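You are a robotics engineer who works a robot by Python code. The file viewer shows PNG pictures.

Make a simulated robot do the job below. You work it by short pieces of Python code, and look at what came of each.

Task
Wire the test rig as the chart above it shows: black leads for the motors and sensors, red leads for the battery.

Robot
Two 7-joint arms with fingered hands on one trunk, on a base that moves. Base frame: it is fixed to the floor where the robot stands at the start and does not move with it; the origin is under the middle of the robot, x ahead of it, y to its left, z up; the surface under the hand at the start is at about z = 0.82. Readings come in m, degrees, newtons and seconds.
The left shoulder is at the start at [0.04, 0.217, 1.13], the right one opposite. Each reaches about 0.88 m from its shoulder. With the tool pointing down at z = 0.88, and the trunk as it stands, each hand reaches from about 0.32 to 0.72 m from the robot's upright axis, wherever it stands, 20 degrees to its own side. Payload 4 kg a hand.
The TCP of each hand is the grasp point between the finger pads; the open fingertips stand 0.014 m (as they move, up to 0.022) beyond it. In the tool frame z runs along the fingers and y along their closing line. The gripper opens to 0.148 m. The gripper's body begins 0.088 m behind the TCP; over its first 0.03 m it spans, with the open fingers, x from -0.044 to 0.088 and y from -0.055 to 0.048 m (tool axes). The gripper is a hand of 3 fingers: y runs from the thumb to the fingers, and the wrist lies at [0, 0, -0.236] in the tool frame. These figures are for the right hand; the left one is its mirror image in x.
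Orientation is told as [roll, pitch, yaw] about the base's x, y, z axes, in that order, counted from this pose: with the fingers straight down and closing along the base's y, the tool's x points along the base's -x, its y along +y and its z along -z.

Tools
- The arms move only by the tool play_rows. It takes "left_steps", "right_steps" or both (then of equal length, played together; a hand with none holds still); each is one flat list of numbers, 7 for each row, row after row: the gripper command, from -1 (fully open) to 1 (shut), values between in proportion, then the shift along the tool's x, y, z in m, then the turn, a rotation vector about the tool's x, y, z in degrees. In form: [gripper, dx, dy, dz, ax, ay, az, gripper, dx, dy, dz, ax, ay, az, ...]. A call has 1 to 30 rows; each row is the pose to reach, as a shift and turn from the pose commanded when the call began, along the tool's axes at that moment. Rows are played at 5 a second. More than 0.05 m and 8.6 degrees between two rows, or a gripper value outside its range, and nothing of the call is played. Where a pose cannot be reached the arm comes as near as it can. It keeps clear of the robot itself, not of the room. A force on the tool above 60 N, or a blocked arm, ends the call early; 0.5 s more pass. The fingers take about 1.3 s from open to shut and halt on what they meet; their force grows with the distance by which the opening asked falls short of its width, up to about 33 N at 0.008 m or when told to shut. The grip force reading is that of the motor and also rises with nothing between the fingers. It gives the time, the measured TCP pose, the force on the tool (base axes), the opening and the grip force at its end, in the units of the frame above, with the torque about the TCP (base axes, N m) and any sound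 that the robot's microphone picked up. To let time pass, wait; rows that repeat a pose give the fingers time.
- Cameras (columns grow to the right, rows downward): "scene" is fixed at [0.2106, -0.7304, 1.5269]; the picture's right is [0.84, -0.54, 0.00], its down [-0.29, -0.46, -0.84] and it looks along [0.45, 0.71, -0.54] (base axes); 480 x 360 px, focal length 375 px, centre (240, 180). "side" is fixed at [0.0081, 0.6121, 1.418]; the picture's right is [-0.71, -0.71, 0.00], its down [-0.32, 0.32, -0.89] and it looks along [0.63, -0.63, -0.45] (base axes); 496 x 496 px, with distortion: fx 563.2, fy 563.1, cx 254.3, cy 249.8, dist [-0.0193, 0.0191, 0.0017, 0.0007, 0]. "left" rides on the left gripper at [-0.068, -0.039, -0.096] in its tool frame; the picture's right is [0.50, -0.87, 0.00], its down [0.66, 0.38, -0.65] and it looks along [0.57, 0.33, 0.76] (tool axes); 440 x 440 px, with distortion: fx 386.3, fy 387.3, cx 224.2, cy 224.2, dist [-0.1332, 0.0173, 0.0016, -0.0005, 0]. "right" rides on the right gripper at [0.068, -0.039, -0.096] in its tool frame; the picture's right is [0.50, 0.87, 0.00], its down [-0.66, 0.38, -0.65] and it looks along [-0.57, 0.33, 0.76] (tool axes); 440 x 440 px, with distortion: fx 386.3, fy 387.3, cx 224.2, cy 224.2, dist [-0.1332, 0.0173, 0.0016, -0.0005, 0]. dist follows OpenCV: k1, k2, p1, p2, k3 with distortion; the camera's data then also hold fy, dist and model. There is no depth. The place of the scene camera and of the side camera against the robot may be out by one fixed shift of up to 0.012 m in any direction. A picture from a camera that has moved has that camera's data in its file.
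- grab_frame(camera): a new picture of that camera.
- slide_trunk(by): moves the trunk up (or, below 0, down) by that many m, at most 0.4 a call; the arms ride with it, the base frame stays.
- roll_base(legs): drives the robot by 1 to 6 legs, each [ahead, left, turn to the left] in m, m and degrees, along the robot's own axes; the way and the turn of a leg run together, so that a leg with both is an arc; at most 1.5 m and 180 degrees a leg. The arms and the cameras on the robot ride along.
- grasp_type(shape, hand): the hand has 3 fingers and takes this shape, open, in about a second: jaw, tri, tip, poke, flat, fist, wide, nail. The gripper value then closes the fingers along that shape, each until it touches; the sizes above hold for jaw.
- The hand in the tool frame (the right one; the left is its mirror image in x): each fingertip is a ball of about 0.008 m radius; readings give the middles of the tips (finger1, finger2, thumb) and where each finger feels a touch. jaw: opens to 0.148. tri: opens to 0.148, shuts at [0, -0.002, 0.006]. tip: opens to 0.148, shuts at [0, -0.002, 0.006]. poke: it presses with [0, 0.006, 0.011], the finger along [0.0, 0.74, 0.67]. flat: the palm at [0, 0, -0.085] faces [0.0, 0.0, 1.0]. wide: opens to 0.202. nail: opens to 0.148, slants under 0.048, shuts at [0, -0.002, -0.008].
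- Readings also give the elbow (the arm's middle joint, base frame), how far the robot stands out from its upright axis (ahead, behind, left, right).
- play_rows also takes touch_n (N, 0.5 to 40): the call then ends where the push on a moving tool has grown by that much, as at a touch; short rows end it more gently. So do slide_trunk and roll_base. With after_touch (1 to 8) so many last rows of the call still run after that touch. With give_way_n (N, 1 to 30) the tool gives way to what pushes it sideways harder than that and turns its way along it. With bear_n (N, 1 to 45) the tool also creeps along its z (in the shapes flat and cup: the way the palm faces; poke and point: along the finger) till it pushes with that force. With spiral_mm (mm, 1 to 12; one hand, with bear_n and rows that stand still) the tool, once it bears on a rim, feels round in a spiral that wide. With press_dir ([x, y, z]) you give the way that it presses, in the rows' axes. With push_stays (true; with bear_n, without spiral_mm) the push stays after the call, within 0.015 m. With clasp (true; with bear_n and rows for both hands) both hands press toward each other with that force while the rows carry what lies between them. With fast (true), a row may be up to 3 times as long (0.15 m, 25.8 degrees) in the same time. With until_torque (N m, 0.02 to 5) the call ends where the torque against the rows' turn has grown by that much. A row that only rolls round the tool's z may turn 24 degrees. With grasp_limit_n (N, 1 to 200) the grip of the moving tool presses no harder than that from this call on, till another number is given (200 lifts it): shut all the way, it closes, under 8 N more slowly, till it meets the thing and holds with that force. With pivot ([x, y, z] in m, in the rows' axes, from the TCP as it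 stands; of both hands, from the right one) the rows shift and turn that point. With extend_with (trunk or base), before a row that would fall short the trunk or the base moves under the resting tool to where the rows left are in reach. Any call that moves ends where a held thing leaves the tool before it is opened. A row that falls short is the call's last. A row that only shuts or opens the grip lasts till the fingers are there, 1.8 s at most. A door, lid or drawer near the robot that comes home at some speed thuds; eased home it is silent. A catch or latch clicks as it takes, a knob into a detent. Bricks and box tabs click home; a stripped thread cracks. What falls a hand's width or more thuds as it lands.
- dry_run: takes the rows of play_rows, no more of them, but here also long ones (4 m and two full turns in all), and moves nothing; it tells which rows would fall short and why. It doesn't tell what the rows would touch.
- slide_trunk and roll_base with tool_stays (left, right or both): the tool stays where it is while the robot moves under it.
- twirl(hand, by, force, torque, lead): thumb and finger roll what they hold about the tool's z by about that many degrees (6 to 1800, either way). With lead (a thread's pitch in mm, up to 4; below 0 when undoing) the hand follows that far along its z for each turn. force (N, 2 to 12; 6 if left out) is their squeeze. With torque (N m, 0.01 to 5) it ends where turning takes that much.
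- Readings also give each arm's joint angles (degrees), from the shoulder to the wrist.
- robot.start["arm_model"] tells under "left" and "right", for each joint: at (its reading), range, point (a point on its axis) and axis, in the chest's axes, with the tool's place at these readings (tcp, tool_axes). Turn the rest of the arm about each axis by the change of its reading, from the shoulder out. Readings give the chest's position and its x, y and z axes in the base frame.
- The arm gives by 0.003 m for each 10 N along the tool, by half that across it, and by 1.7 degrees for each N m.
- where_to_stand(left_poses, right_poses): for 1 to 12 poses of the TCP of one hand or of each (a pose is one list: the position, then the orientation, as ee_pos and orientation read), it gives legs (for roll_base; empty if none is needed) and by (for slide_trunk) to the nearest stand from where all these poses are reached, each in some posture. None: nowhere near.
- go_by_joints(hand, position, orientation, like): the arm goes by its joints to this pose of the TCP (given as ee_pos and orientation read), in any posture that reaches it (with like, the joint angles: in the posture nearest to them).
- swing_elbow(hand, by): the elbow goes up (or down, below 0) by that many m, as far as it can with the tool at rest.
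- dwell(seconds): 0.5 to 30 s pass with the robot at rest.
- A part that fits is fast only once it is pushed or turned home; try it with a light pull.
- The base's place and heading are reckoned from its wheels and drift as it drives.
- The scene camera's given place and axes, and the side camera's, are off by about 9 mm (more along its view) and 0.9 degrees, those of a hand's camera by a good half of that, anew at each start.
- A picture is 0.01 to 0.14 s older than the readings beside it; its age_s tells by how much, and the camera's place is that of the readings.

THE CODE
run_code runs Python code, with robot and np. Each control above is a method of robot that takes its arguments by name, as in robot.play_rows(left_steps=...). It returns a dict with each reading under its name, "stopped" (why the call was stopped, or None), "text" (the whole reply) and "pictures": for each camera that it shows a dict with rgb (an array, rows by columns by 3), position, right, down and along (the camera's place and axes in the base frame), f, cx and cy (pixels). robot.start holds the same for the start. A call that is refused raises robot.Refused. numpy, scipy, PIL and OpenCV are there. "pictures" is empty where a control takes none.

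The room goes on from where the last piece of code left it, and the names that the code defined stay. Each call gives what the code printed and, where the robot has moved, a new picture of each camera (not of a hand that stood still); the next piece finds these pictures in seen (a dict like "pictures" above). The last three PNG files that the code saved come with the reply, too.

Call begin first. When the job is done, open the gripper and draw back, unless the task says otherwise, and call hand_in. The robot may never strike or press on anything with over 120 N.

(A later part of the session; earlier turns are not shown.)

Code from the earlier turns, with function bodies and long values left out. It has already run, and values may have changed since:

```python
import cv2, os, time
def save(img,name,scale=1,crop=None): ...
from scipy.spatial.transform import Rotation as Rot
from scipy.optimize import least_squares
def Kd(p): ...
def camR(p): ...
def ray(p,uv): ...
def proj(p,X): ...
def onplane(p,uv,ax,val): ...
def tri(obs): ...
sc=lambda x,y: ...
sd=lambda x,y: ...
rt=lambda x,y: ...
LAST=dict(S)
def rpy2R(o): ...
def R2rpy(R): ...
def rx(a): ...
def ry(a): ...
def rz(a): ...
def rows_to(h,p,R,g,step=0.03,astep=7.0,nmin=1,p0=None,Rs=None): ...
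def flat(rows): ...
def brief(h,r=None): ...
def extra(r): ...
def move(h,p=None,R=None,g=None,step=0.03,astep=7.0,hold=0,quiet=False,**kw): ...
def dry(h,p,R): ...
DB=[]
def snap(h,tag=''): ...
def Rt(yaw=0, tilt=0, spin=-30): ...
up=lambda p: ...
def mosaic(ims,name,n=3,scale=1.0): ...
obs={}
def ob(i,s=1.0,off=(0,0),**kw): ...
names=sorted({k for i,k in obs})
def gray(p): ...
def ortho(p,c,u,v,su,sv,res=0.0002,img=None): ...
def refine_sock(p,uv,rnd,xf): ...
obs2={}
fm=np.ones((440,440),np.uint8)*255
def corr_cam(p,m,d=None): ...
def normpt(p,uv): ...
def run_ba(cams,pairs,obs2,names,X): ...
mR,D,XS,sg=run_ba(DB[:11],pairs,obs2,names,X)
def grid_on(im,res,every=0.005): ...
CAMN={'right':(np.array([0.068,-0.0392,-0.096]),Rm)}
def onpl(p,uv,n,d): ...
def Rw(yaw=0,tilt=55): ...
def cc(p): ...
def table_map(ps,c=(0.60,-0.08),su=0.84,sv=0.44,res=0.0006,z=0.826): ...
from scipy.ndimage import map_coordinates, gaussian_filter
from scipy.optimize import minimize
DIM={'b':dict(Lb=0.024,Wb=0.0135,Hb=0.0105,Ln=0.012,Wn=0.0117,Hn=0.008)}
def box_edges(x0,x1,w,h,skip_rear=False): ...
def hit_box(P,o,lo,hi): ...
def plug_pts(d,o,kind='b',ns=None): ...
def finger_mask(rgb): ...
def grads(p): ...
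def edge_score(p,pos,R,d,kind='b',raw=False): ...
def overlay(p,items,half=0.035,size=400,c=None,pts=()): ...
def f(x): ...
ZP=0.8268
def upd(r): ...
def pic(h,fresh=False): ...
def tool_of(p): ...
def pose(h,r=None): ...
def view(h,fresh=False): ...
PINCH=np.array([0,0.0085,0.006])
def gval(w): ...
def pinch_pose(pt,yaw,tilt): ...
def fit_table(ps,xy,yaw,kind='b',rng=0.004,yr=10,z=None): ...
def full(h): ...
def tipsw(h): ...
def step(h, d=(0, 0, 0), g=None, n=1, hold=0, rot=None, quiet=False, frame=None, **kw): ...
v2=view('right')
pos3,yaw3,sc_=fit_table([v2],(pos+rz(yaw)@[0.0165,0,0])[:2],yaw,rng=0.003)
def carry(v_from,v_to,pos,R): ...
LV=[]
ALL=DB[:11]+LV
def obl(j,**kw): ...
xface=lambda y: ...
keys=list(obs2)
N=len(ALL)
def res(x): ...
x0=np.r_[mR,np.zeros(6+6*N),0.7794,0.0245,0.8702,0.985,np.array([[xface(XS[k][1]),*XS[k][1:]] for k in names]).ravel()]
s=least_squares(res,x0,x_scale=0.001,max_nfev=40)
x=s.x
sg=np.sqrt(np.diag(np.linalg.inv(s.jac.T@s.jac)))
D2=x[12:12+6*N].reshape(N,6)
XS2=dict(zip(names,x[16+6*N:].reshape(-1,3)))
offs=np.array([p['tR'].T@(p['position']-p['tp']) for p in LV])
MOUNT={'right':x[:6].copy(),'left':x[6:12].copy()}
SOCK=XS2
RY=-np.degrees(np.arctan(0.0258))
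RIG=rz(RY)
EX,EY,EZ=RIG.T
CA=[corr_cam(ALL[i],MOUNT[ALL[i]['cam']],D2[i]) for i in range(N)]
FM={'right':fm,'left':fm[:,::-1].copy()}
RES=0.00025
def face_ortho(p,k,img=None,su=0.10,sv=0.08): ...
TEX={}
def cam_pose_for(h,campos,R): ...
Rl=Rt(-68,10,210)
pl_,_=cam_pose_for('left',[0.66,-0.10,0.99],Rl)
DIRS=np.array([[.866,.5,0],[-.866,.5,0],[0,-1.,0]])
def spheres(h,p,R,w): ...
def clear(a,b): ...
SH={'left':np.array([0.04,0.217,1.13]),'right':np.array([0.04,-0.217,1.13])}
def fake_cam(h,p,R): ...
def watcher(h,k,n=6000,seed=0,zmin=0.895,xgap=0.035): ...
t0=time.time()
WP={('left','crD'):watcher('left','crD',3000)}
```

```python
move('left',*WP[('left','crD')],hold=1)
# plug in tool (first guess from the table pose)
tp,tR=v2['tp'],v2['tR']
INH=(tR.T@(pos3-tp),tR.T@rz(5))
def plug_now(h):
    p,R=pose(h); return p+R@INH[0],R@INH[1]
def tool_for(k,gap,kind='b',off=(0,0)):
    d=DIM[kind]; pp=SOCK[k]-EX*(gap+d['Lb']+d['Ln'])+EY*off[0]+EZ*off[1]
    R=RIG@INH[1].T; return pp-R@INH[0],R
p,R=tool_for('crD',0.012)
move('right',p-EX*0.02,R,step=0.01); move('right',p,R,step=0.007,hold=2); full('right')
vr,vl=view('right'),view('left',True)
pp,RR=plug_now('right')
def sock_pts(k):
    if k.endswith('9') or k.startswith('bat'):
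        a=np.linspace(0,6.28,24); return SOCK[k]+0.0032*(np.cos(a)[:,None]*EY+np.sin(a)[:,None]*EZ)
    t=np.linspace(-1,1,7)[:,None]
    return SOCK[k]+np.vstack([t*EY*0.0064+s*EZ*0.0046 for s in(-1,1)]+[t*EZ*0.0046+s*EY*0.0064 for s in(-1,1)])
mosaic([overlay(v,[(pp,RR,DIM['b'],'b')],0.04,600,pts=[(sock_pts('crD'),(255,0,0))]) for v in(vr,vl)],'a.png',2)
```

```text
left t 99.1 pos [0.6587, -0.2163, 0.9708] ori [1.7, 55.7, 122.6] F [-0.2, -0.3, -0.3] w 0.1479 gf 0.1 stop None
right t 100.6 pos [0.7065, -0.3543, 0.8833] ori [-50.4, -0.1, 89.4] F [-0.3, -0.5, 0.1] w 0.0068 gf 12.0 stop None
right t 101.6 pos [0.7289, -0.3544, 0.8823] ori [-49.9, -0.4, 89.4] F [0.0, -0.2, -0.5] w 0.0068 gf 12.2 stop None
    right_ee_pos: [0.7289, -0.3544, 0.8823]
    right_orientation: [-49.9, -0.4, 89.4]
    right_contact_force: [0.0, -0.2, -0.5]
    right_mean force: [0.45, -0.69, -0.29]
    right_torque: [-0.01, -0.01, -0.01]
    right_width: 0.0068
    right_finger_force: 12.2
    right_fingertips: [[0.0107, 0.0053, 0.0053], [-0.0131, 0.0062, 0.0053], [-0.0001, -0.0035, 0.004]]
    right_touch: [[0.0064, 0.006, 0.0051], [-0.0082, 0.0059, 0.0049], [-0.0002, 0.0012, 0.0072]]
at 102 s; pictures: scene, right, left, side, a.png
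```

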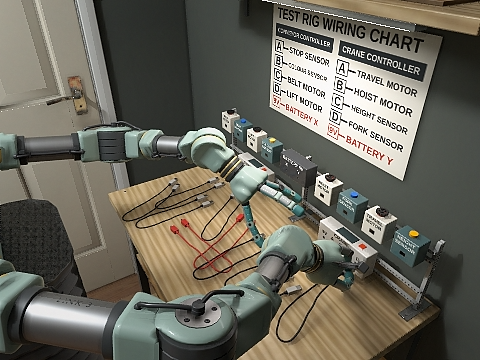

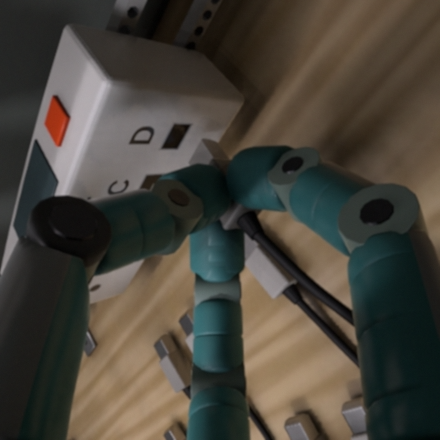

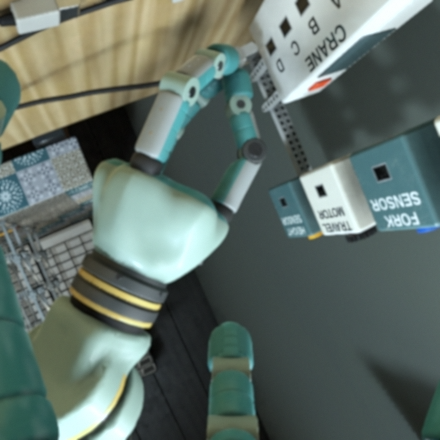

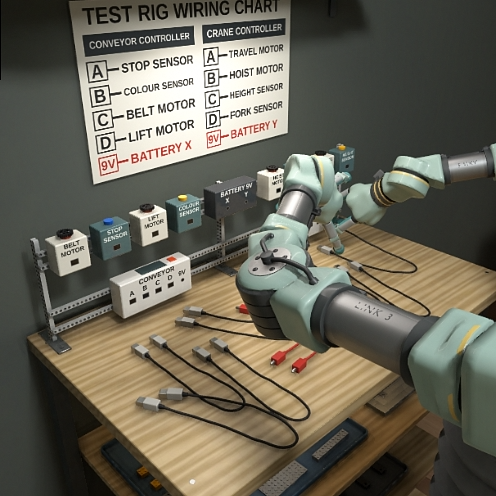

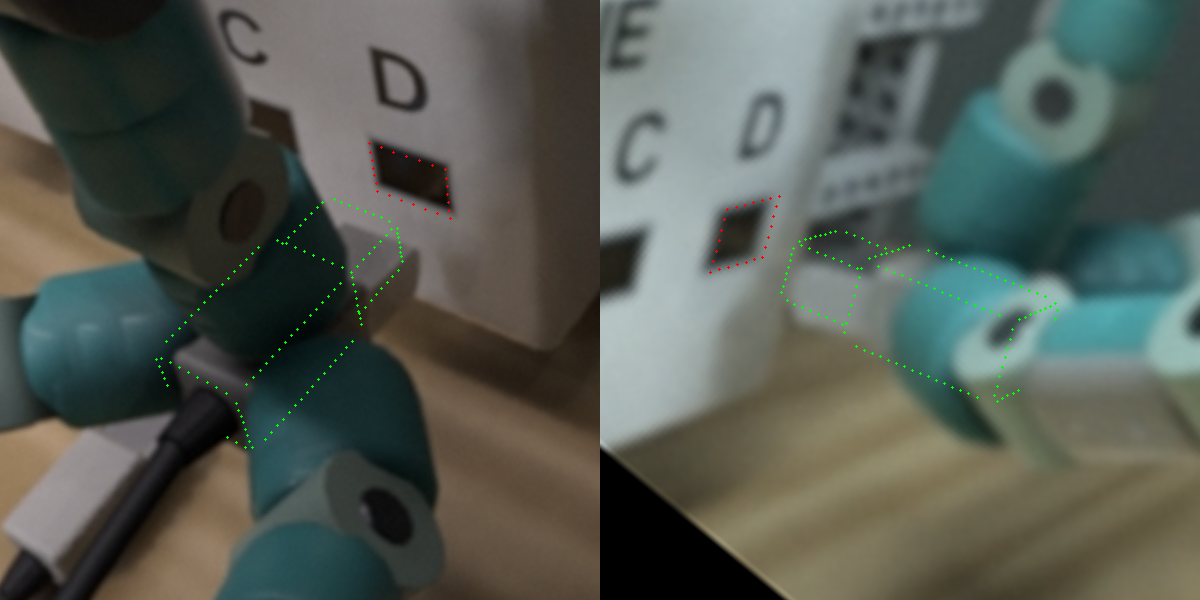

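```python
def finger_caps(h,v):
    C=[]
    for i,t in enumerate(v['tips']):
        d=DIRS[i]*([1,1,1] if h=='right' else [-1,1,1]); r=t@d
        j1=t+d*0.0135+[0,0,-0.018]; j2=d*(0.0475+(r-0.017)*0.33)+[0,0,-0.041]; j3=d*0.033+[0,0,-0.095]
        for a,b,rad in((t+d*0.001,j1,0.0075),(j1,j2,0.011),(j2,j3,0.014)):
            C.append((v['tp']+v['tR']@a,v['tp']+v['tR']@b,rad))
    return C
def cap_mask(v,caps,grow=0.0):
    m=np.zeros((440,440),np.uint8)
    for a,b,rad in caps:
        for t in np.linspace(0,1,12):
            q=a+(b-a)*t; z=(q-v['position'])@v['along']; L=np.linalg.norm(q-v['position'])
            if z>0.02 and z/L>0.68:
                u=proj(v,q)[0]; cv2.circle(m,(int(round(u[0])),int(round(u[1]))),int(round((rad+grow)*v['f']/z)),1,-1)
    return m
def face_mask(k,P):
    y=(P-SOCK[k])@EY; z=P[...,2]-SOCK[k][2]
    if k.startswith('cr'): yy=(P-SOCK['crB'])@EY; return (abs(yy)<0.074)&(z>-0.022)&(z<0.038)
    if k.startswith('cv'): yy=(P-SOCK['cvC'])@EY; return (abs(yy)<0.074)&(z>-0.022)&(z<0.038)
    if k.startswith('bat'): yy=(P-(SOCK['batX']+SOCK['batY'])/2)@EY; return (abs(yy)<0.05)&(z>-0.013)&(z<0.036)
    return (abs(y)<0.0245)&(z>-0.013)&(z<0.036)
SEATED=set()
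def register(v,k,caps):
    occ=list(caps)+[(SOCK[s]-EX*0.002,SOCK[s]-EX*0.045,0.009) for s in SEATED]
    m=1-cap_mask(v,occ,0.001)
    if k[:2] in('cr','cv') : m=m*(1-finger_mask(v['rgb']-0)) if v['cam']=='right' else m
    im,P=face_ortho(v,k,np.log(gray(v)+10)); mk=(face_ortho(v,k,(m*255).astype(np.uint8))[0]>250)&face_mask(k,P)
    T=TEX[k]
    def hp(a): return gaussian_filter(a*mk,2)/(gaussian_filter(mk*1.,2)+1e-3)-gaussian_filter(a*mk,8)/(gaussian_filter(mk*1.,8)+1e-3)
    a=np.tanh(hp(im)*5); b=np.tanh((gaussian_filter(T,1.5)-gaussian_filter(T,8))*5)
    yy,xx=np.mgrid[:a.shape[0],:a.shape[1]]; w=mk*np.exp(-((xx-200)**2+(yy-180)**2)/(2*110**2))
    n=12; Sc=np.zeros((2*n+1,2*n+1))
    for i in range(-n,n+1):
        for j in range(-n,n+1):
            bs=np.roll(b,(i,j),(0,1)); Sc[i+n,j+n]=(w*a*bs).sum()/np.sqrt((w*bs*bs).sum()*(w*a*a).sum()+1e-9)
    i,j=np.unravel_index(Sc[1:-1,1:-1].argmax(),(2*n-1,2*n-1)); i+=1;j+=1
    pk=lambda a,b,c:np.clip(0.5*(a-c)/(a-2*b+c-1e-12),-1,1)
    di=i-n+pk(*Sc[i-1:i+2,j]); dj=j-n+pk(*Sc[i,j-1:j+2])
    sh=(-EY*dj-EZ*di)*RES   # where the texture seems to be, against where it is
    d=SOCK[k]-v['position'];d/=np.linalg.norm(d); sh=sh-d*(sh@d)
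    q=dict(v); q['ncc']=Sc[i,j]; q['sh']=sh
    if Sc[i,j]>0.35:
        q['position']=v['position']-sh
        q['tp']=v['tp']-sh
    return q
def set_occl(v,caps):
    grads(v)
    f=cv2.GaussianBlur(v['rgb'].astype(np.float32),(0,0),0.8)
    m=(f[...,1]>f[...,0]*(1.18 if v['cam']=='right' else 1.28)+3).astype(np.uint8)
    m=cv2.dilate(m,np.ones((3,3),np.uint8))|cap_mask(v,[c for i,c in enumerate(caps) if i%3],0)
    v['_m']=1-gaussian_filter(m.astype(np.float32),0.7)
def fit_hand(vs,pp,RR,kind='b',sp=0.0025,sa=(5,5,5),nstart=14,seed=0):
    d=DIM[kind]; c0=np.array([d['Lb']+d['Ln']/2,0,0]); rng=np.random.default_rng(seed); piv=np.array([0.006,0,0])
    def mk(x):
        R=RR@Rot.from_rotvec(x[3:]*3,degrees=True).as_matrix(); return pp+RR@(c0+x[:3]/1000)-R@c0,R
    def f(x):
        p,R=mk(x); e=(p+R@piv-pp-RR@piv)/sp
        return -sum(edge_score(v,p,R,d,kind) for v in vs)+3*(e@e+((x[3:]*3/np.array(sa))**2).sum())
    Xs=rng.normal(size=(900,6))*np.array([1.5,1.8,1.8,*(np.array(sa)/3)]); Xs[0]=0
    Xs=Xs[np.argsort([f(x) for x in Xs])[:nstart]]
    nm=lambda x,n,s:minimize(f,x,method='Nelder-Mead',options=dict(maxfev=n,xatol=0.02,fatol=0.02,initial_simplex=x+np.vstack([np.zeros(6),np.eye(6)*s])))
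    ss=sorted([nm(x,150,0.7) for x in Xs],key=lambda s:s.fun)[:3]
    ss=sorted([nm(s.x,300,0.4) for s in ss],key=lambda s:s.fun)
    return (*mk(ss[0].x),[(round(-s.fun,1),np.round(s.x*[1,1,1,3,3,3],1).tolist()) for s in ss])
def rel(k,pp,RR,kind='b'):
    d=DIM[kind]; tip=pp+RR@[d['Lb']+d['Ln'],0,0]
    return RIG.T@(tip-SOCK[k])*1000,Rot.from_matrix(RIG.T@RR).as_rotvec(degrees=True)
t0=time.time()
caps=finger_caps('right',vr); pc=[(pp,pp+RR@[0.03,0,0],0.010)]
qr,ql=register(vr,'crD',caps+pc),register(vl,'crD',caps+pc)
print(qr['ncc'],qr['sh']*1000,ql['ncc'],ql['sh']*1000)
for q in(qr,ql): set_occl(q,caps)
p5,R5,info=fit_hand([qr,ql],pp,RR); print(info,rel('crD',p5,R5),time.time()-t0)
mosaic([overlay(v,[(p5,R5,DIM['b'],'b')],0.03,700,pts=[(sock_pts('crD'),(255,0,0))]) for v in(qr,ql)],'a.png',2)
```

```text
0.9286459197872409 [ 0.7058 -0.2085  0.4884] 0.7716736308766802 [ 1.0577  0.766  -0.4971]
[(np.float64(384.3), [-1.5, -3.2, -2.2, 0.4, 6.0, 1.7]), (np.float64(384.3), [-1.5, -3.2, -2.2, 0.3, 6.1, 1.7]), (np.float64(384.3), [-1.5, -3.2, -2.2, 0.4, 6.1, 1.7])] (array([-12.6819,  -3.0496,  -3.0453]), array([0.7344, 6.1831, 1.7429])) 9.873776197433472
at 102 s; pictures: a.png
```

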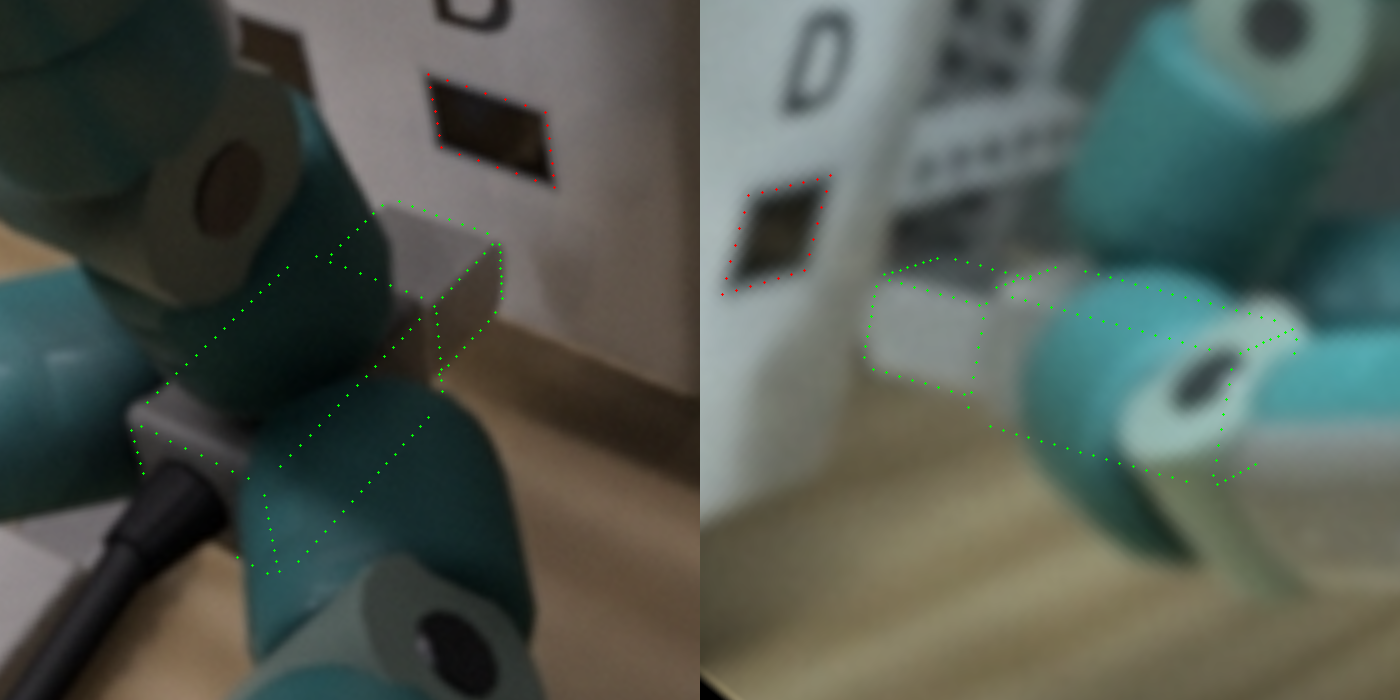

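```python
ST={}
def other(h): return 'left' if h=='right' else 'right'
def measure(h,k,kind='b',sp=0.0015,sa=(3,3,3),both=True,show='a.png',nstart=8):
    global INH
    v=view(h,True); pp,RR=v['tp']+v['tR']@INH[0],v['tR']@INH[1]
    caps=finger_caps(h,v); pc=[(pp,pp+RR@[0.03,0,0],0.010)]
    qs=[register(v,k,caps+pc)]
    pp=pp+qs[0]['tp']-v['tp']; caps=finger_caps(h,qs[0])
    if both: qs.append(register(view(other(h),True),k,caps+pc))
    for q in qs: set_occl(q,caps)
    p5,R5,info=fit_hand(qs,pp,RR,kind,sp,sa,nstart)
    q=qs[0]; INH=(q['tR'].T@(p5-q['tp']),q['tR'].T@R5)
    e,a=rel(k,p5,R5,kind); ST.update(p=p5,R=R5,tp=q['tp'],tR=q['tR'],qs=qs,e=e,a=a)
    print(' ncc',[round(float(q['ncc']),2) for q in qs],'sh',[np.round(q['sh']*1000,1).tolist() for q in qs],'fit',[(float(i[0]),i[1]) for i in info[:2]]);print(' tip',e.round(2),'ang',a.round(1))
    im=[overlay(q,[(p5,R5,DIM[kind],kind)],0.03,500,pts=[(sock_pts(k),(255,0,0))]) for q in qs]
    ST['im']=im
    if show: mosaic(im,show,2)
    return e,a
def correct(h,k,gap,kind='b',rot=True,off=(0,0)):
    d=DIM[kind]; L=np.array([d['Lb']+d['Ln'],0,0])
    Rn=RIG if rot else ST['R']; A=Rn@ST['R'].T
    tip=ST['p']+ST['R']@L; tipn=SOCK[k]-EX*gap+EY*off[0]+EZ*off[1]
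    dp=tipn+A@(ST['tp']-tip)-ST['tp']; a=Rot.from_matrix(A).as_rotvec(degrees=True)
    n=int(max(2,np.ceil(np.linalg.norm(dp)/0.004),np.ceil(np.linalg.norm(a)/2)))
    return step(h,dp,n=n,hold=2,rot=a)
INH=(qr['tR'].T@(p5-qr['tp']),qr['tR'].T@R5); ST.update(p=p5,R=R5,tp=qr['tp'],tR=qr['tR'])
correct('right','crD',0.005)
measure('right','crD')
```

```text
right t 102.9 pos [0.7351, -0.3515, 0.8829] ori [-56.0, 0.7, 88.0] F [-0.4, 0.0, 0.7] w 0.0068 gf 11.6 stop None
 ncc [0.8, 0.73] sh [[0.5, -0.7, 0.0], [1.1, 0.8, -0.5]] fit [(396.1, [0.9, 0.3, -0.7, 0.3, -0.9, -1.6]), (396.1, [0.9, 0.4, -0.7, 0.3, -0.8, -1.6])]
 tip [-4.12  0.07  0.87] ang [ 0.1 -0.8 -1.5]
at 103 s; pictures: scene, right, side, a.png
```

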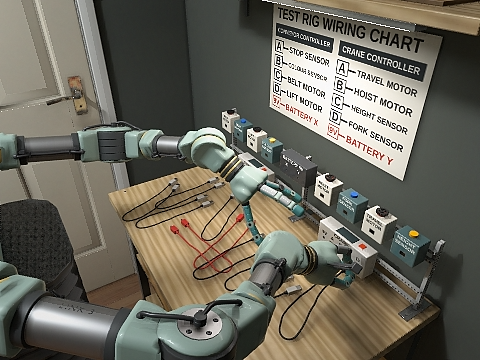

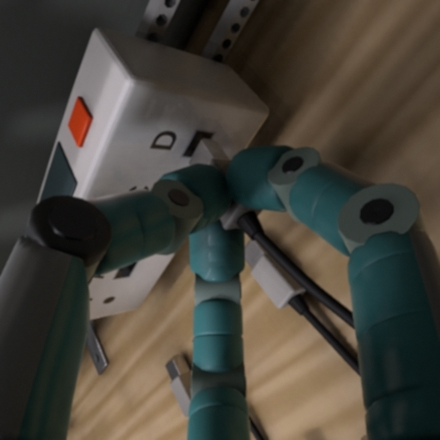

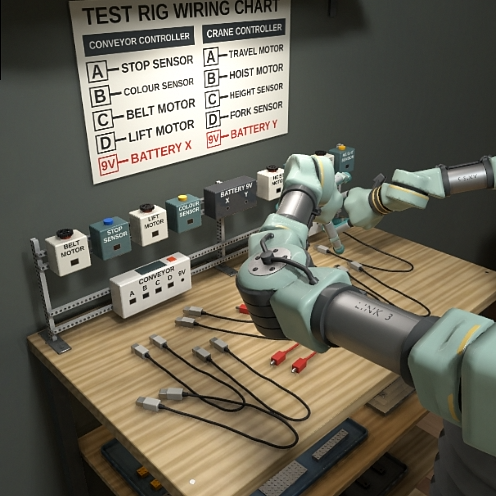

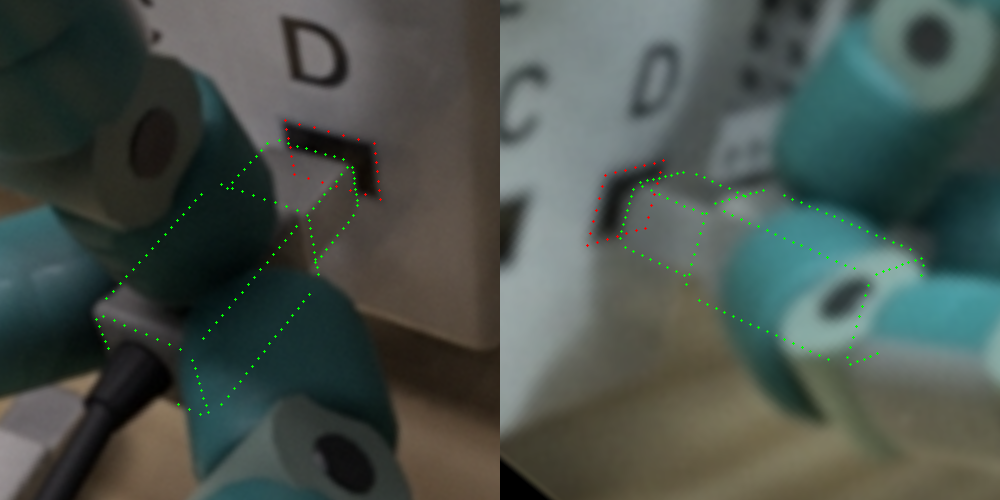

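```python
correct('right','crD',0.003,rot=False)
p0=pose('right')[0]
r=step('right',EX*0.017,n=17,touch_n=4); full('right')
print('went',RIG.T@(pose('right')[0]-p0)*1000)
vr,vl=view('right'),view('left',True)
pp,RR=plug_now('right'); print(rel('crD',pp,RR))
mosaic([overlay(v,[(pp,RR,DIM['b'],'b')],0.03,500,pts=[(sock_pts('crD'),(255,0,0))]) for v in(vr,vl)],'a.png',2)
```

```text
right t 103.8 pos [0.7366, -0.3516, 0.8814] ori [-56.0, 0.7, 88.0] F [-0.1, -1.0, -1.1] w 0.0068 gf 12.3 stop None
right t 106.9 pos [0.746, -0.3517, 0.8825] ori [-56.0, 0.7, 88.0] F [-1.0, 0.6, -0.5] w 0.0071 gf 12.3 stop stopped in row 13 (right hand): the force on the tool changed by as much as was asked; the commanded pose now lies on the row's line, as far along as the tool got
  >> stopped in row 13 (right hand): the force on the tool changed by as much as was asked; the commanded pose now lies on the row's line, as far along as the tool got
    right_ee_pos: [0.746, -0.3517, 0.8825]
    right_orientation: [-56.0, 0.7, 88.0]
    right_contact_force: [-1.0, 0.6, -0.5]
    right_torque: [0.0, 0.02, -0.04]
    right_width: 0.0071
    right_finger_force: 12.3
    right_fingertips: [[0.0121, 0.0051, 0.0053], [-0.0131, 0.0062, 0.0053], [-0.0001, -0.0035, 0.004]]
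    right_touch: [[0.006, 0.0057, 0.0056], [-0.0069, 0.0068, 0.0048], [-0.0002, 0.001, 0.0069]]
went [10.069   0.181   1.2567]
(array([ 7.2433, -0.1171, -1.4188]), array([ 0.0289, -0.7444, -1.3767]))
at 107 s; pictures: scene, right, side, a.png
```

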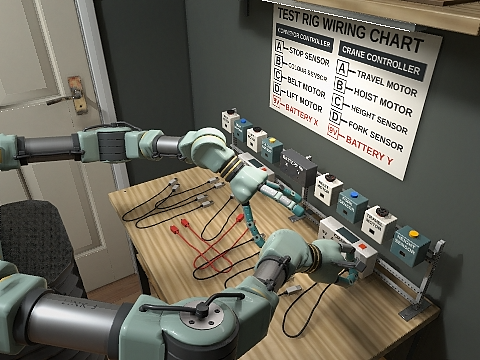

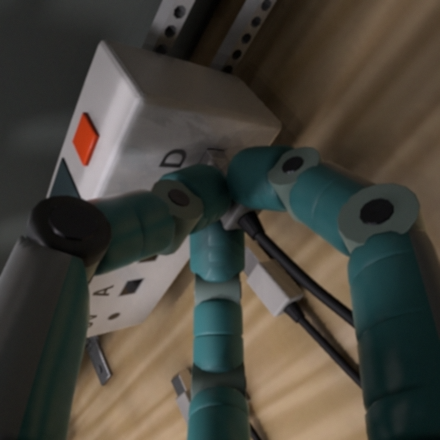

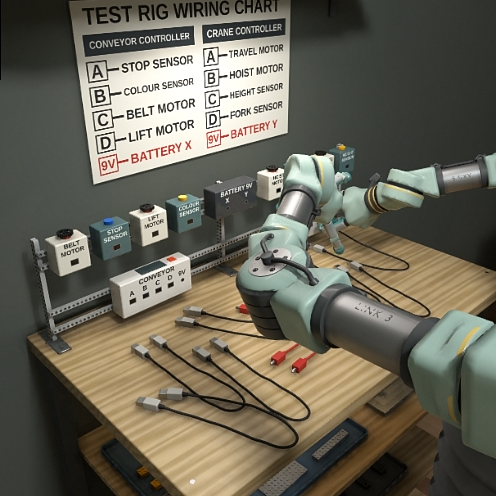

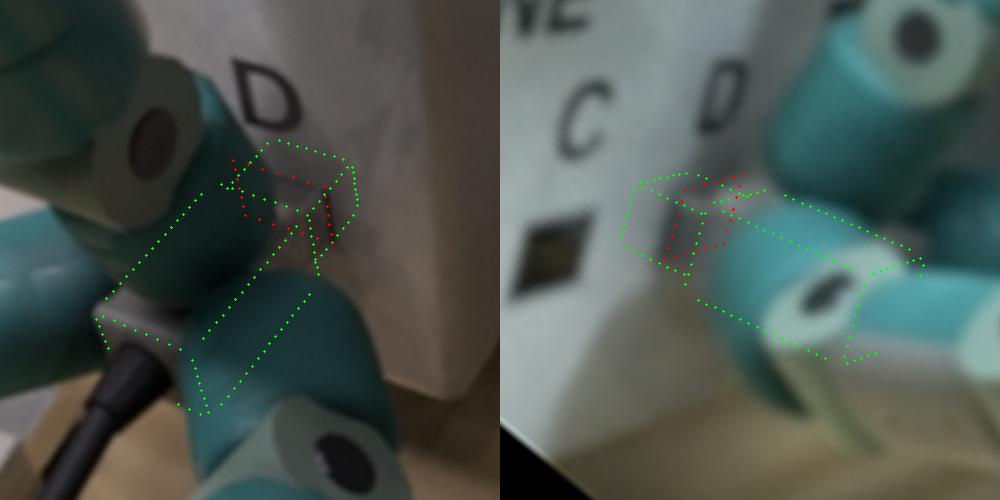

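```python
p0=pose('right')[0]
r=step('right',EX*0.009,n=12,touch_n=15); full('right')
print('went',RIG.T@(pose('right')[0]-p0)*1000)
vr,vl=view('right'),view('left',True)
pp,RR=plug_now('right'); print(rel('crD',pp,RR))
mosaic([overlay(v,[(pp,RR,DIM['b'],'b')],0.03,500,pts=[(sock_pts('crD'),(255,0,0))]) for v in(vr,vl)],'a.png',2)
```

```text
right t 109.7 pos [0.7528, -0.3513, 0.8817] ori [-55.8, 0.5, 87.9] F [-7.3, 0.9, 0.7] w 0.0076 gf 12.0 stop None
  >> heard: snap
    right_ee_pos: [0.7528, -0.3513, 0.8817]
    right_orientation: [-55.8, 0.5, 87.9]
    right_contact_force: [-7.3, 0.9, 0.7]
    right_torque: [0.01, 0.01, 0.0]
    right_width: 0.0076
    right_finger_force: 12.0
    right_fingertips: [[0.0113, 0.0059, 0.0055], [-0.0127, 0.0064, 0.0051], [-0.0001, -0.0035, 0.004]]
    right_touch: [[0.0071, 0.0059, 0.0053], [-0.0073, 0.0074, 0.005], [-0.0001, 0.0001, 0.0073]]
went [ 5.7907 -1.3702  0.0919]
(array([13.0425, -1.5231, -1.305 ]), array([ 0.0738, -0.7829, -1.4586]))
at 110 s; pictures: scene, right, side, a.png
```

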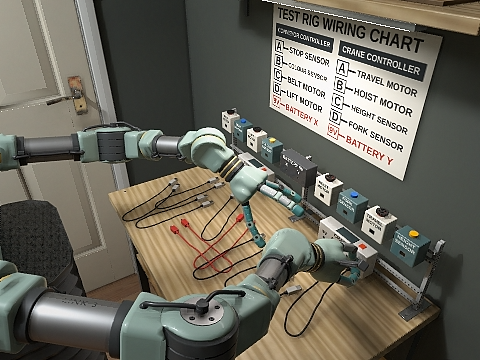

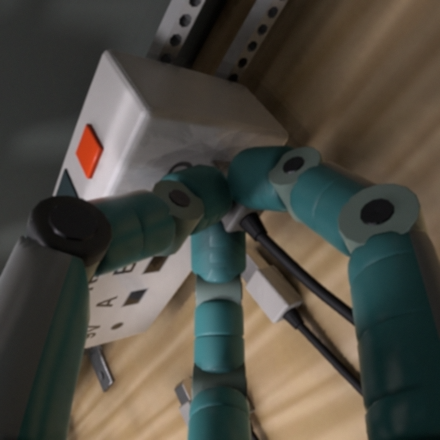

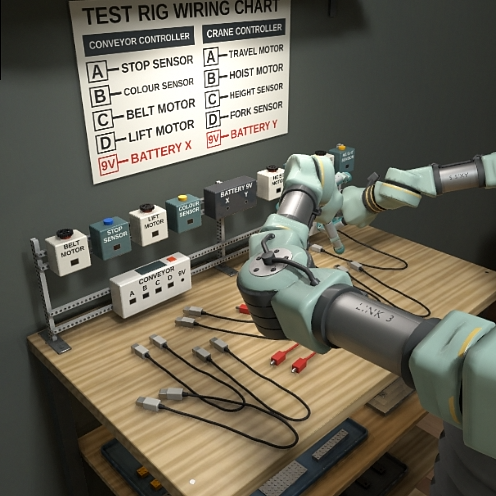

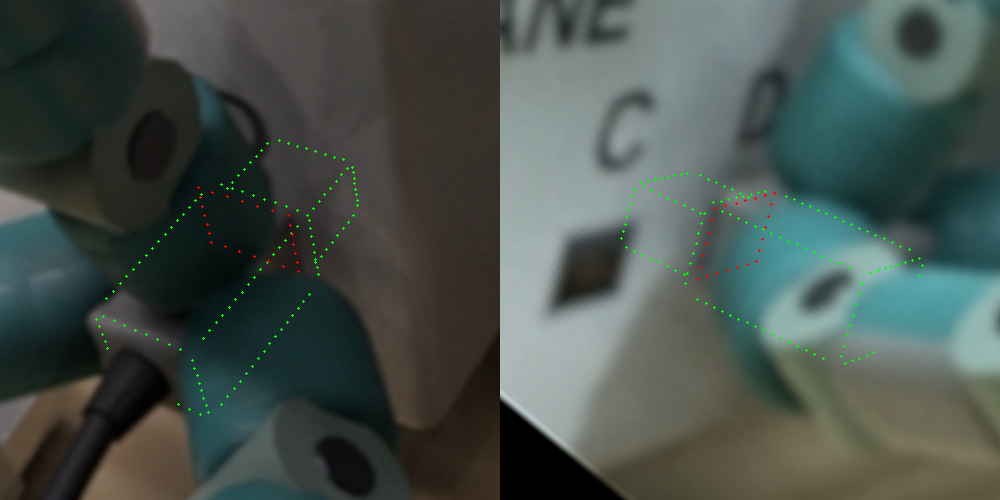

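```python
r=step('right',-EX*0.002,n=3,hold=3); full('right')
r=step('right',-EX*0.0015,n=3,hold=3); full('right')
r=step('right',EX*0.001,n=1,hold=1)
r=step('right',(0,0,0),g=gval(0.016),hold=3); full('right')
r=step('right',-EX*0.008+EZ*0.003,n=4,touch_n=4)
r=step('right',-EX*0.02+EZ*0.02,n=4,g=gval(0.022),hold=1)
SEATED.add('crD')
vr,vl=view('right'),view('left',True)
seat=lambda k,kind='b':(SOCK[k]-EX*DIM[kind]['Lb'],RIG,DIM[kind],kind)
qs=[register(v,'crD',finger_caps('right',vr)) for v in (vr,vl)]
mosaic([overlay(v,[seat('crD')],0.03,500) for v in qs],'a.png',2)
```

```text
right t 111.0 pos [0.7527, -0.3511, 0.8819] ori [-55.8, 0.6, 87.9] F [-4.2, 0.8, 0.5] w 0.0073 gf 12.1 stop None
    right_ee_pos: [0.7527, -0.3511, 0.8819]
    right_orientation: [-55.8, 0.6, 87.9]
    right_contact_force: [-4.2, 0.8, 0.5]
    right_mean force: [-3.99, 0.12, 0.06]
    right_torque: [0.02, 0.03, 0.0]
    right_width: 0.0073
    right_finger_force: 12.1
    right_fingertips: [[0.0113, 0.0059, 0.0055], [-0.0127, 0.0064, 0.0051], [-0.0001, -0.0035, 0.004]]
    right_touch: [[0.0076, 0.0063, 0.0051], [-0.0068, 0.0065, 0.0052], [-0.0003, 0.0006, 0.0067]]
right t 112.3 pos [0.7511, -0.3515, 0.8811] ori [-56.0, 0.6, 87.9] F [0.2, 0.4, -0.4] w 0.0073 gf 11.9 stop None
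    right_ee_pos: [0.7511, -0.3515, 0.8811]
    right_orientation: [-56.0, 0.6, 87.9]
    right_contact_force: [0.2, 0.4, -0.4]
    right_mean force: [-0.18, -0.22, 0.21]
    right_torque: [-0.01, -0.03, 0.02]
    right_width: 0.0073
    right_finger_force: 11.9
    right_fingertips: [[0.0113, 0.0059, 0.0055], [-0.0119, 0.0061, 0.0052], [-0.0001, -0.0035, 0.004]]
    right_touch: [[0.0065, 0.007, 0.005], [-0.0069, 0.0062, 0.0048], [0.0009, 0.0009, 0.0075]]
right t 112.8 pos [0.7513, -0.3515, 0.8812] ori [-56.0, 0.6, 87.9] F [-1.2, 0.9, -1.8] w 0.0073 gf 12.5 stop None
right t 114.9 pos [0.7516, -0.3511, 0.8812] ori [-56.0, 0.6, 87.9] F [-1.0, 1.0, -0.1] w 0.0148 gf 0.1 stop None
    right_ee_pos: [0.7516, -0.3511, 0.8812]
    right_orientation: [-56.0, 0.6, 87.9]
    right_contact_force: [-1.0, 1.0, -0.1]
    right_mean force: [-1.39, -0.22, -0.23]
    right_torque: [-0.02, 0.0, 0.01]
    right_width: 0.0148
    right_finger_force: 0.1
    right_fingertips: [[0.0133, 0.0073, 0.0065], [-0.0137, 0.0062, 0.0058], [-0.0002, -0.0144, 0.0052]]
    right_touch: [[0.0071, 0.0084, 0.0054], [-0.0069, 0.0069, 0.0055], [-0.0044, -0.015, 0.0139]]
right t 116.3 pos [0.7462, -0.3501, 0.8848] ori [-56.0, 0.5, 87.9] F [0.4, 0.6, -0.6] w 0.0155 gf 0.0 stop None
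right t 117.6 pos [0.7239, -0.3515, 0.905] ori [-56.0, 0.6, 87.9] F [0.8, -0.7, -0.2] w 0.0224 gf 0.1 stop None
at 118 s; pictures: scene, right, side, a.png
```

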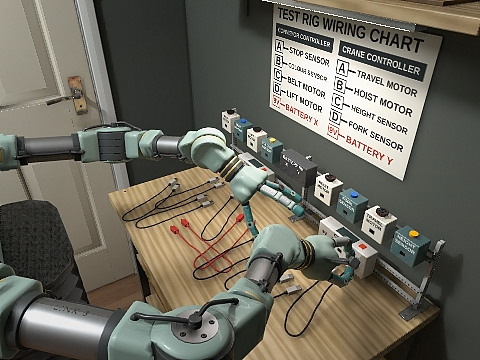

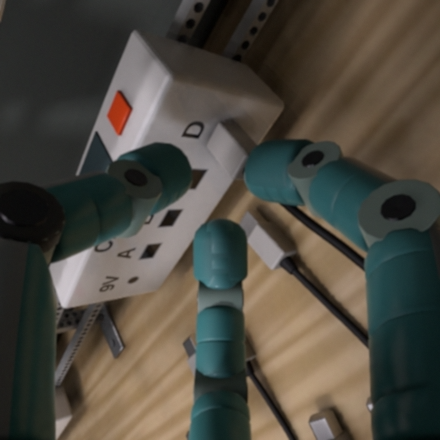

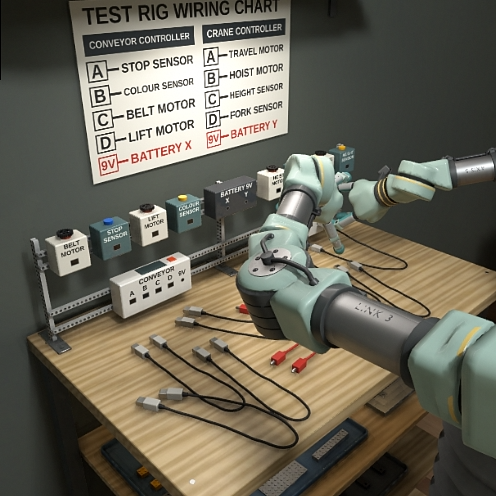

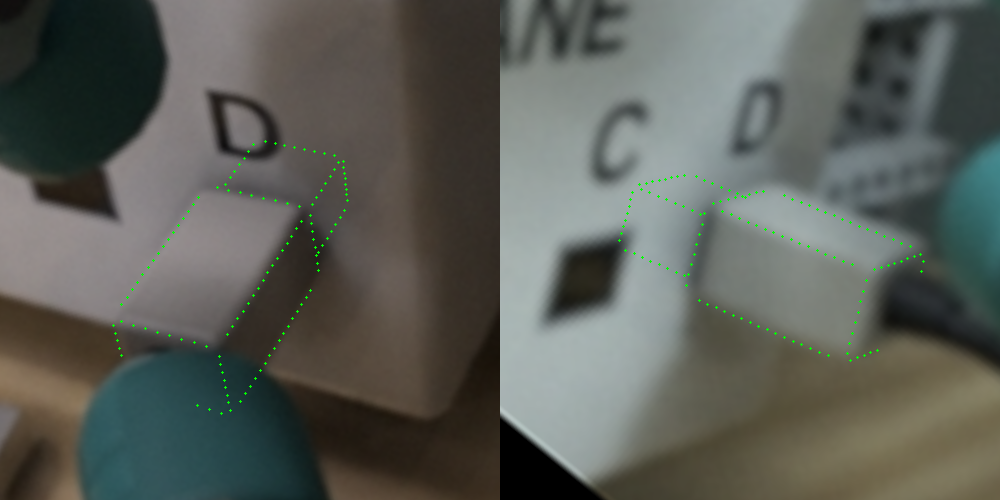

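```python
HOME={'left':([0.58,0.10,1.05],Rt(-20,35,150)),'right':([0.58,-0.28,1.05],Rt(20,35,30))}
def home(h): move(h,*HOME[h],quiet=True)
def survey(h,pts,c,su=0.42,sv=0.40,name='a.png',res=0.0004):
    ps=[]
    for p in pts:
        move(h,p,Rt(0,15,90),g=-1,hold=1,quiet=True); ps.append(pic(h))
    save(table_map(ps,c,su,sv,res),name); ST['sv']=[cc(p) for p in ps]; return ST['sv']
home('left')
move('right',[0.66,-0.36,1.0],Rw(0,45),quiet=True)
sv=survey('right',[[0.62,-0.38,1.03],[0.60,-0.28,1.05]],(0.61,-0.25),0.46,0.42)
```

```text
at 126 s; pictures: scene, right, left, side, a.png
```

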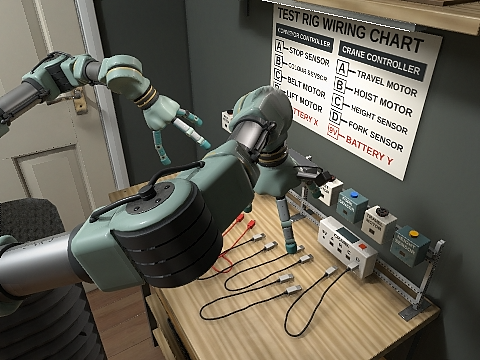

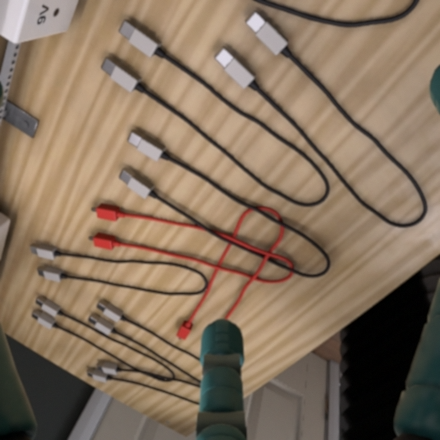

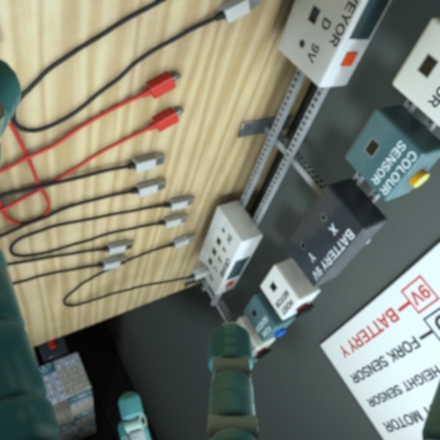

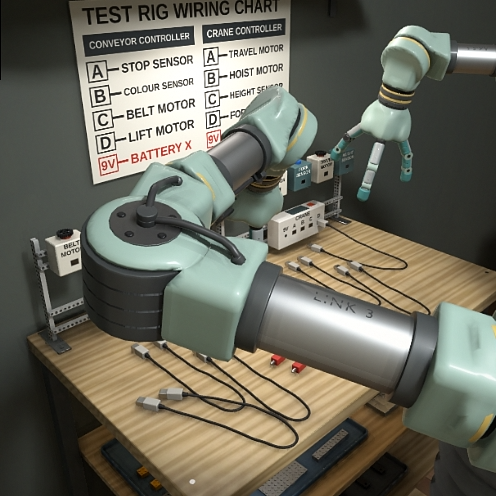

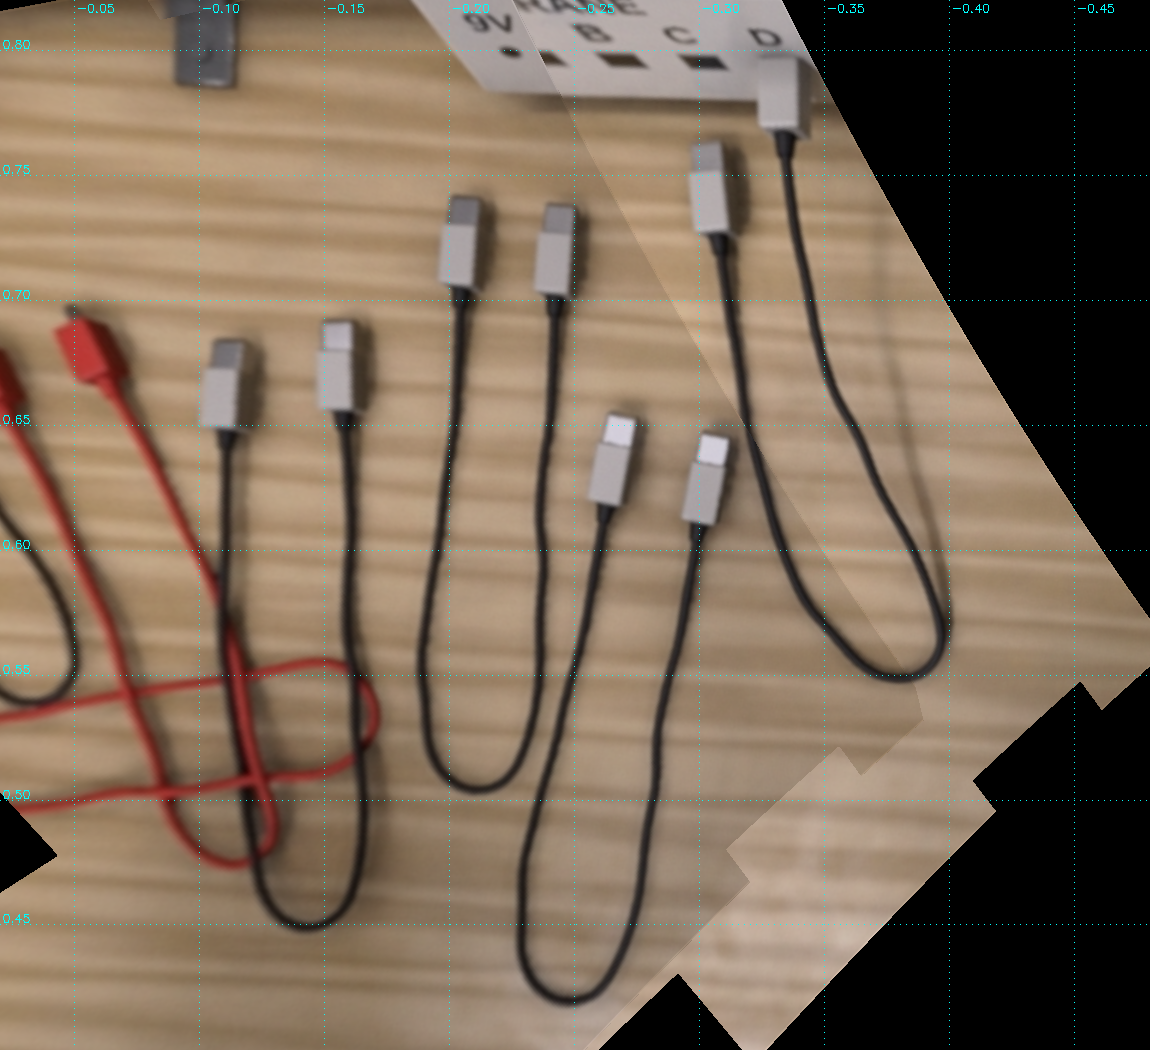

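```python
def locate(vs,xy,yaw,kind='b',rng=0.004,yr=10):
    vv=[]
    for v in vs:
        u=proj(v,[xy[0],xy[1],ZP])[0]; d=np.array([xy[0],xy[1],ZP])-v['position']
        if 12<u[0]<428 and 12<u[1]<428 and d@v['along']/np.linalg.norm(d)>0.7: vv.append(v)
    for v in vv:
        if 'tips' in v: set_occl(v,finger_caps(v['cam'],v))
        else: set_occl(v,[])
    pos,yaw,s=fit_table(vv,xy,yaw,kind,rng,yr); print(' located',pos,round(yaw,1),round(s),len(vv)); return pos,yaw,vv
def touchy(h):
    for l in LAST['text'].split('\n'):
        if l.startswith(h+'_touch'): return l
def pick(h,pos,yaw,kind='b',s=0.005,tilt=50,w=0.027,lift=0.02,limit=14,zhov=0.07,approach=True):
    global INH
    d=DIM[kind]; ims=[]; cen=lambda:(pos+rz(yaw)@[d['Lb']*0.7,0,0])[:2]
    pk=pos+rz(yaw)@[s,0,0]; pk[2]=ZP
    if approach:
        move(h,*pinch_pose(pk+[0,0,zhov]-rz(yaw)@[0.02,0,0],yaw,tilt),g=gval(w),quiet=True,hold=1)
    r=move(h,*pinch_pose(pk+[0,0,0.019],yaw,tilt),g=gval(w),step=0.008,hold=2,quiet=True,touch_n=5)
    if r['stopped']: return False
    v=view(h); p2,y2,_=locate([v],cen(),yaw,kind,0.002,5); ims.append(overlay(v,[(p2,rz(y2),d,kind)],0.035,400))
    if np.linalg.norm(p2-pos)>0.005: print('plug moved?'); mosaic(ims,'a.png',3); return False
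    pos=p2 if np.linalg.norm(p2-pos)>0.0025 else (pos+p2)/2; yaw=(yaw+y2)/2
    pk=pos+rz(yaw)@[s,0,0]; pk[2]=ZP
    p,R=pinch_pose(pk+[0,0,0.010],yaw,tilt); move(h,p,R,step=0.004,hold=1,quiet=True)
    r=step(h,(0,0,-0.012),n=8,touch_n=3,quiet=True); print(' down',(pose(h)[0]+R@PINCH-pk)*1000,touchy(h))
    v=view(h); p2,y2,_=locate([v],cen(),yaw,kind,0.002,5); ims.append(overlay(v,[(p2,rz(y2),d,kind)],0.035,400))
    e=(v['tp']+v['tR']@PINCH-p2)@rz(y2); print(' pinch in plug frame',e*1000)
    if abs(e[1])>0.004 or abs(e[0]-s)>0.004 or e[2]>0.0085: print('bad place'); mosaic(ims,'a.png',3); return False
    if abs(e[1])>0.0008 or abs(e[0]-s)>0.001:
        dd=rz(y2)@[s-e[0],-e[1],0]; step(h,dd+[0,0,0.001],n=2,quiet=True); step(h,(0,0,-0.001),n=1,quiet=True)
    step(h,(0,0,-0.0008),g=1.0,hold=4,grasp_limit_n=limit,quiet=True)
    step(h,(0,0,lift),n=int(lift/0.004)+1,hold=2,quiet=True); brief(h); print(' ',LAST[h+'_fingertips'],touchy(h))
    # usual pose of a plug in the hand
    Rp=Rw(0,tilt).T@ry(5); INH=(PINCH+Rw(0,tilt).T@[-s,0,-0.001],Rp)
    v=view(h); set_occl(v,finger_caps(h,v))
    p5,R5,info=fit_hand([v],v['tp']+v['tR']@INH[0],v['tR']@INH[1],kind,0.0012,(3,4,3),6)
    print(' in hand',float(info[0][0]),info[0][1])
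    INH=(v['tR'].T@(p5-v['tp']),v['tR'].T@R5)
    ims.append(overlay(v,[(p5,R5,d,kind)],0.035,400)); mosaic(ims,'a.png',3)
    return True
print('first grasp in hand',INH[0]*1000,(PINCH+Rw(0,50).T@[-0.005,0,-0.001])*1000,Rot.from_matrix(Rw(0,50)@INH[1]).as_rotvec(degrees=True))
pos,yaw,vv=locate(sv,(0.743,-0.306),5)
pick('right',pos,yaw)
```

```text
first grasp in hand [-0.8097 12.401   5.2892] [ 0.     12.48    2.8126] [ 0.5832  5.2149 -0.7683]
 located [ 0.7257 -0.3082  0.8267] 8.2 497 1
 located [ 0.7278 -0.3081  0.8267] 5.2 303 1
 down [1.8524 2.4608 2.9444] right_touch: [[0.0205, 0.017, 0.0106], [-0.0214, 0.0166, 0.0112], -]
 located [ 0.7311 -0.3049  0.8267] 6.0 418 1
 pinch in plug frame [ 2.4968 -0.3814  2.9903]
right t 139.5 pos [0.7373, -0.3072, 0.8593] ori [-50.4, -0.3, 97.2] F [0.2, 0.0, -0.8] w 0.0032 gf 13.9 stop None
  [[0.0123, 0.0054, 0.0053], [-0.0125, 0.0054, 0.0061], [0.0, -0.0012, 0.0043]] right_touch: [[0.0072, 0.0047, 0.0044], [-0.0072, 0.0043, 0.006], [-0.0005, 0.0023, 0.0062]]
 in hand 189.8 [0.3, -1.9, 0.7, 0.9, 0.3, -5.1]
at 140 s; pictures: scene, right, side, a.png
```

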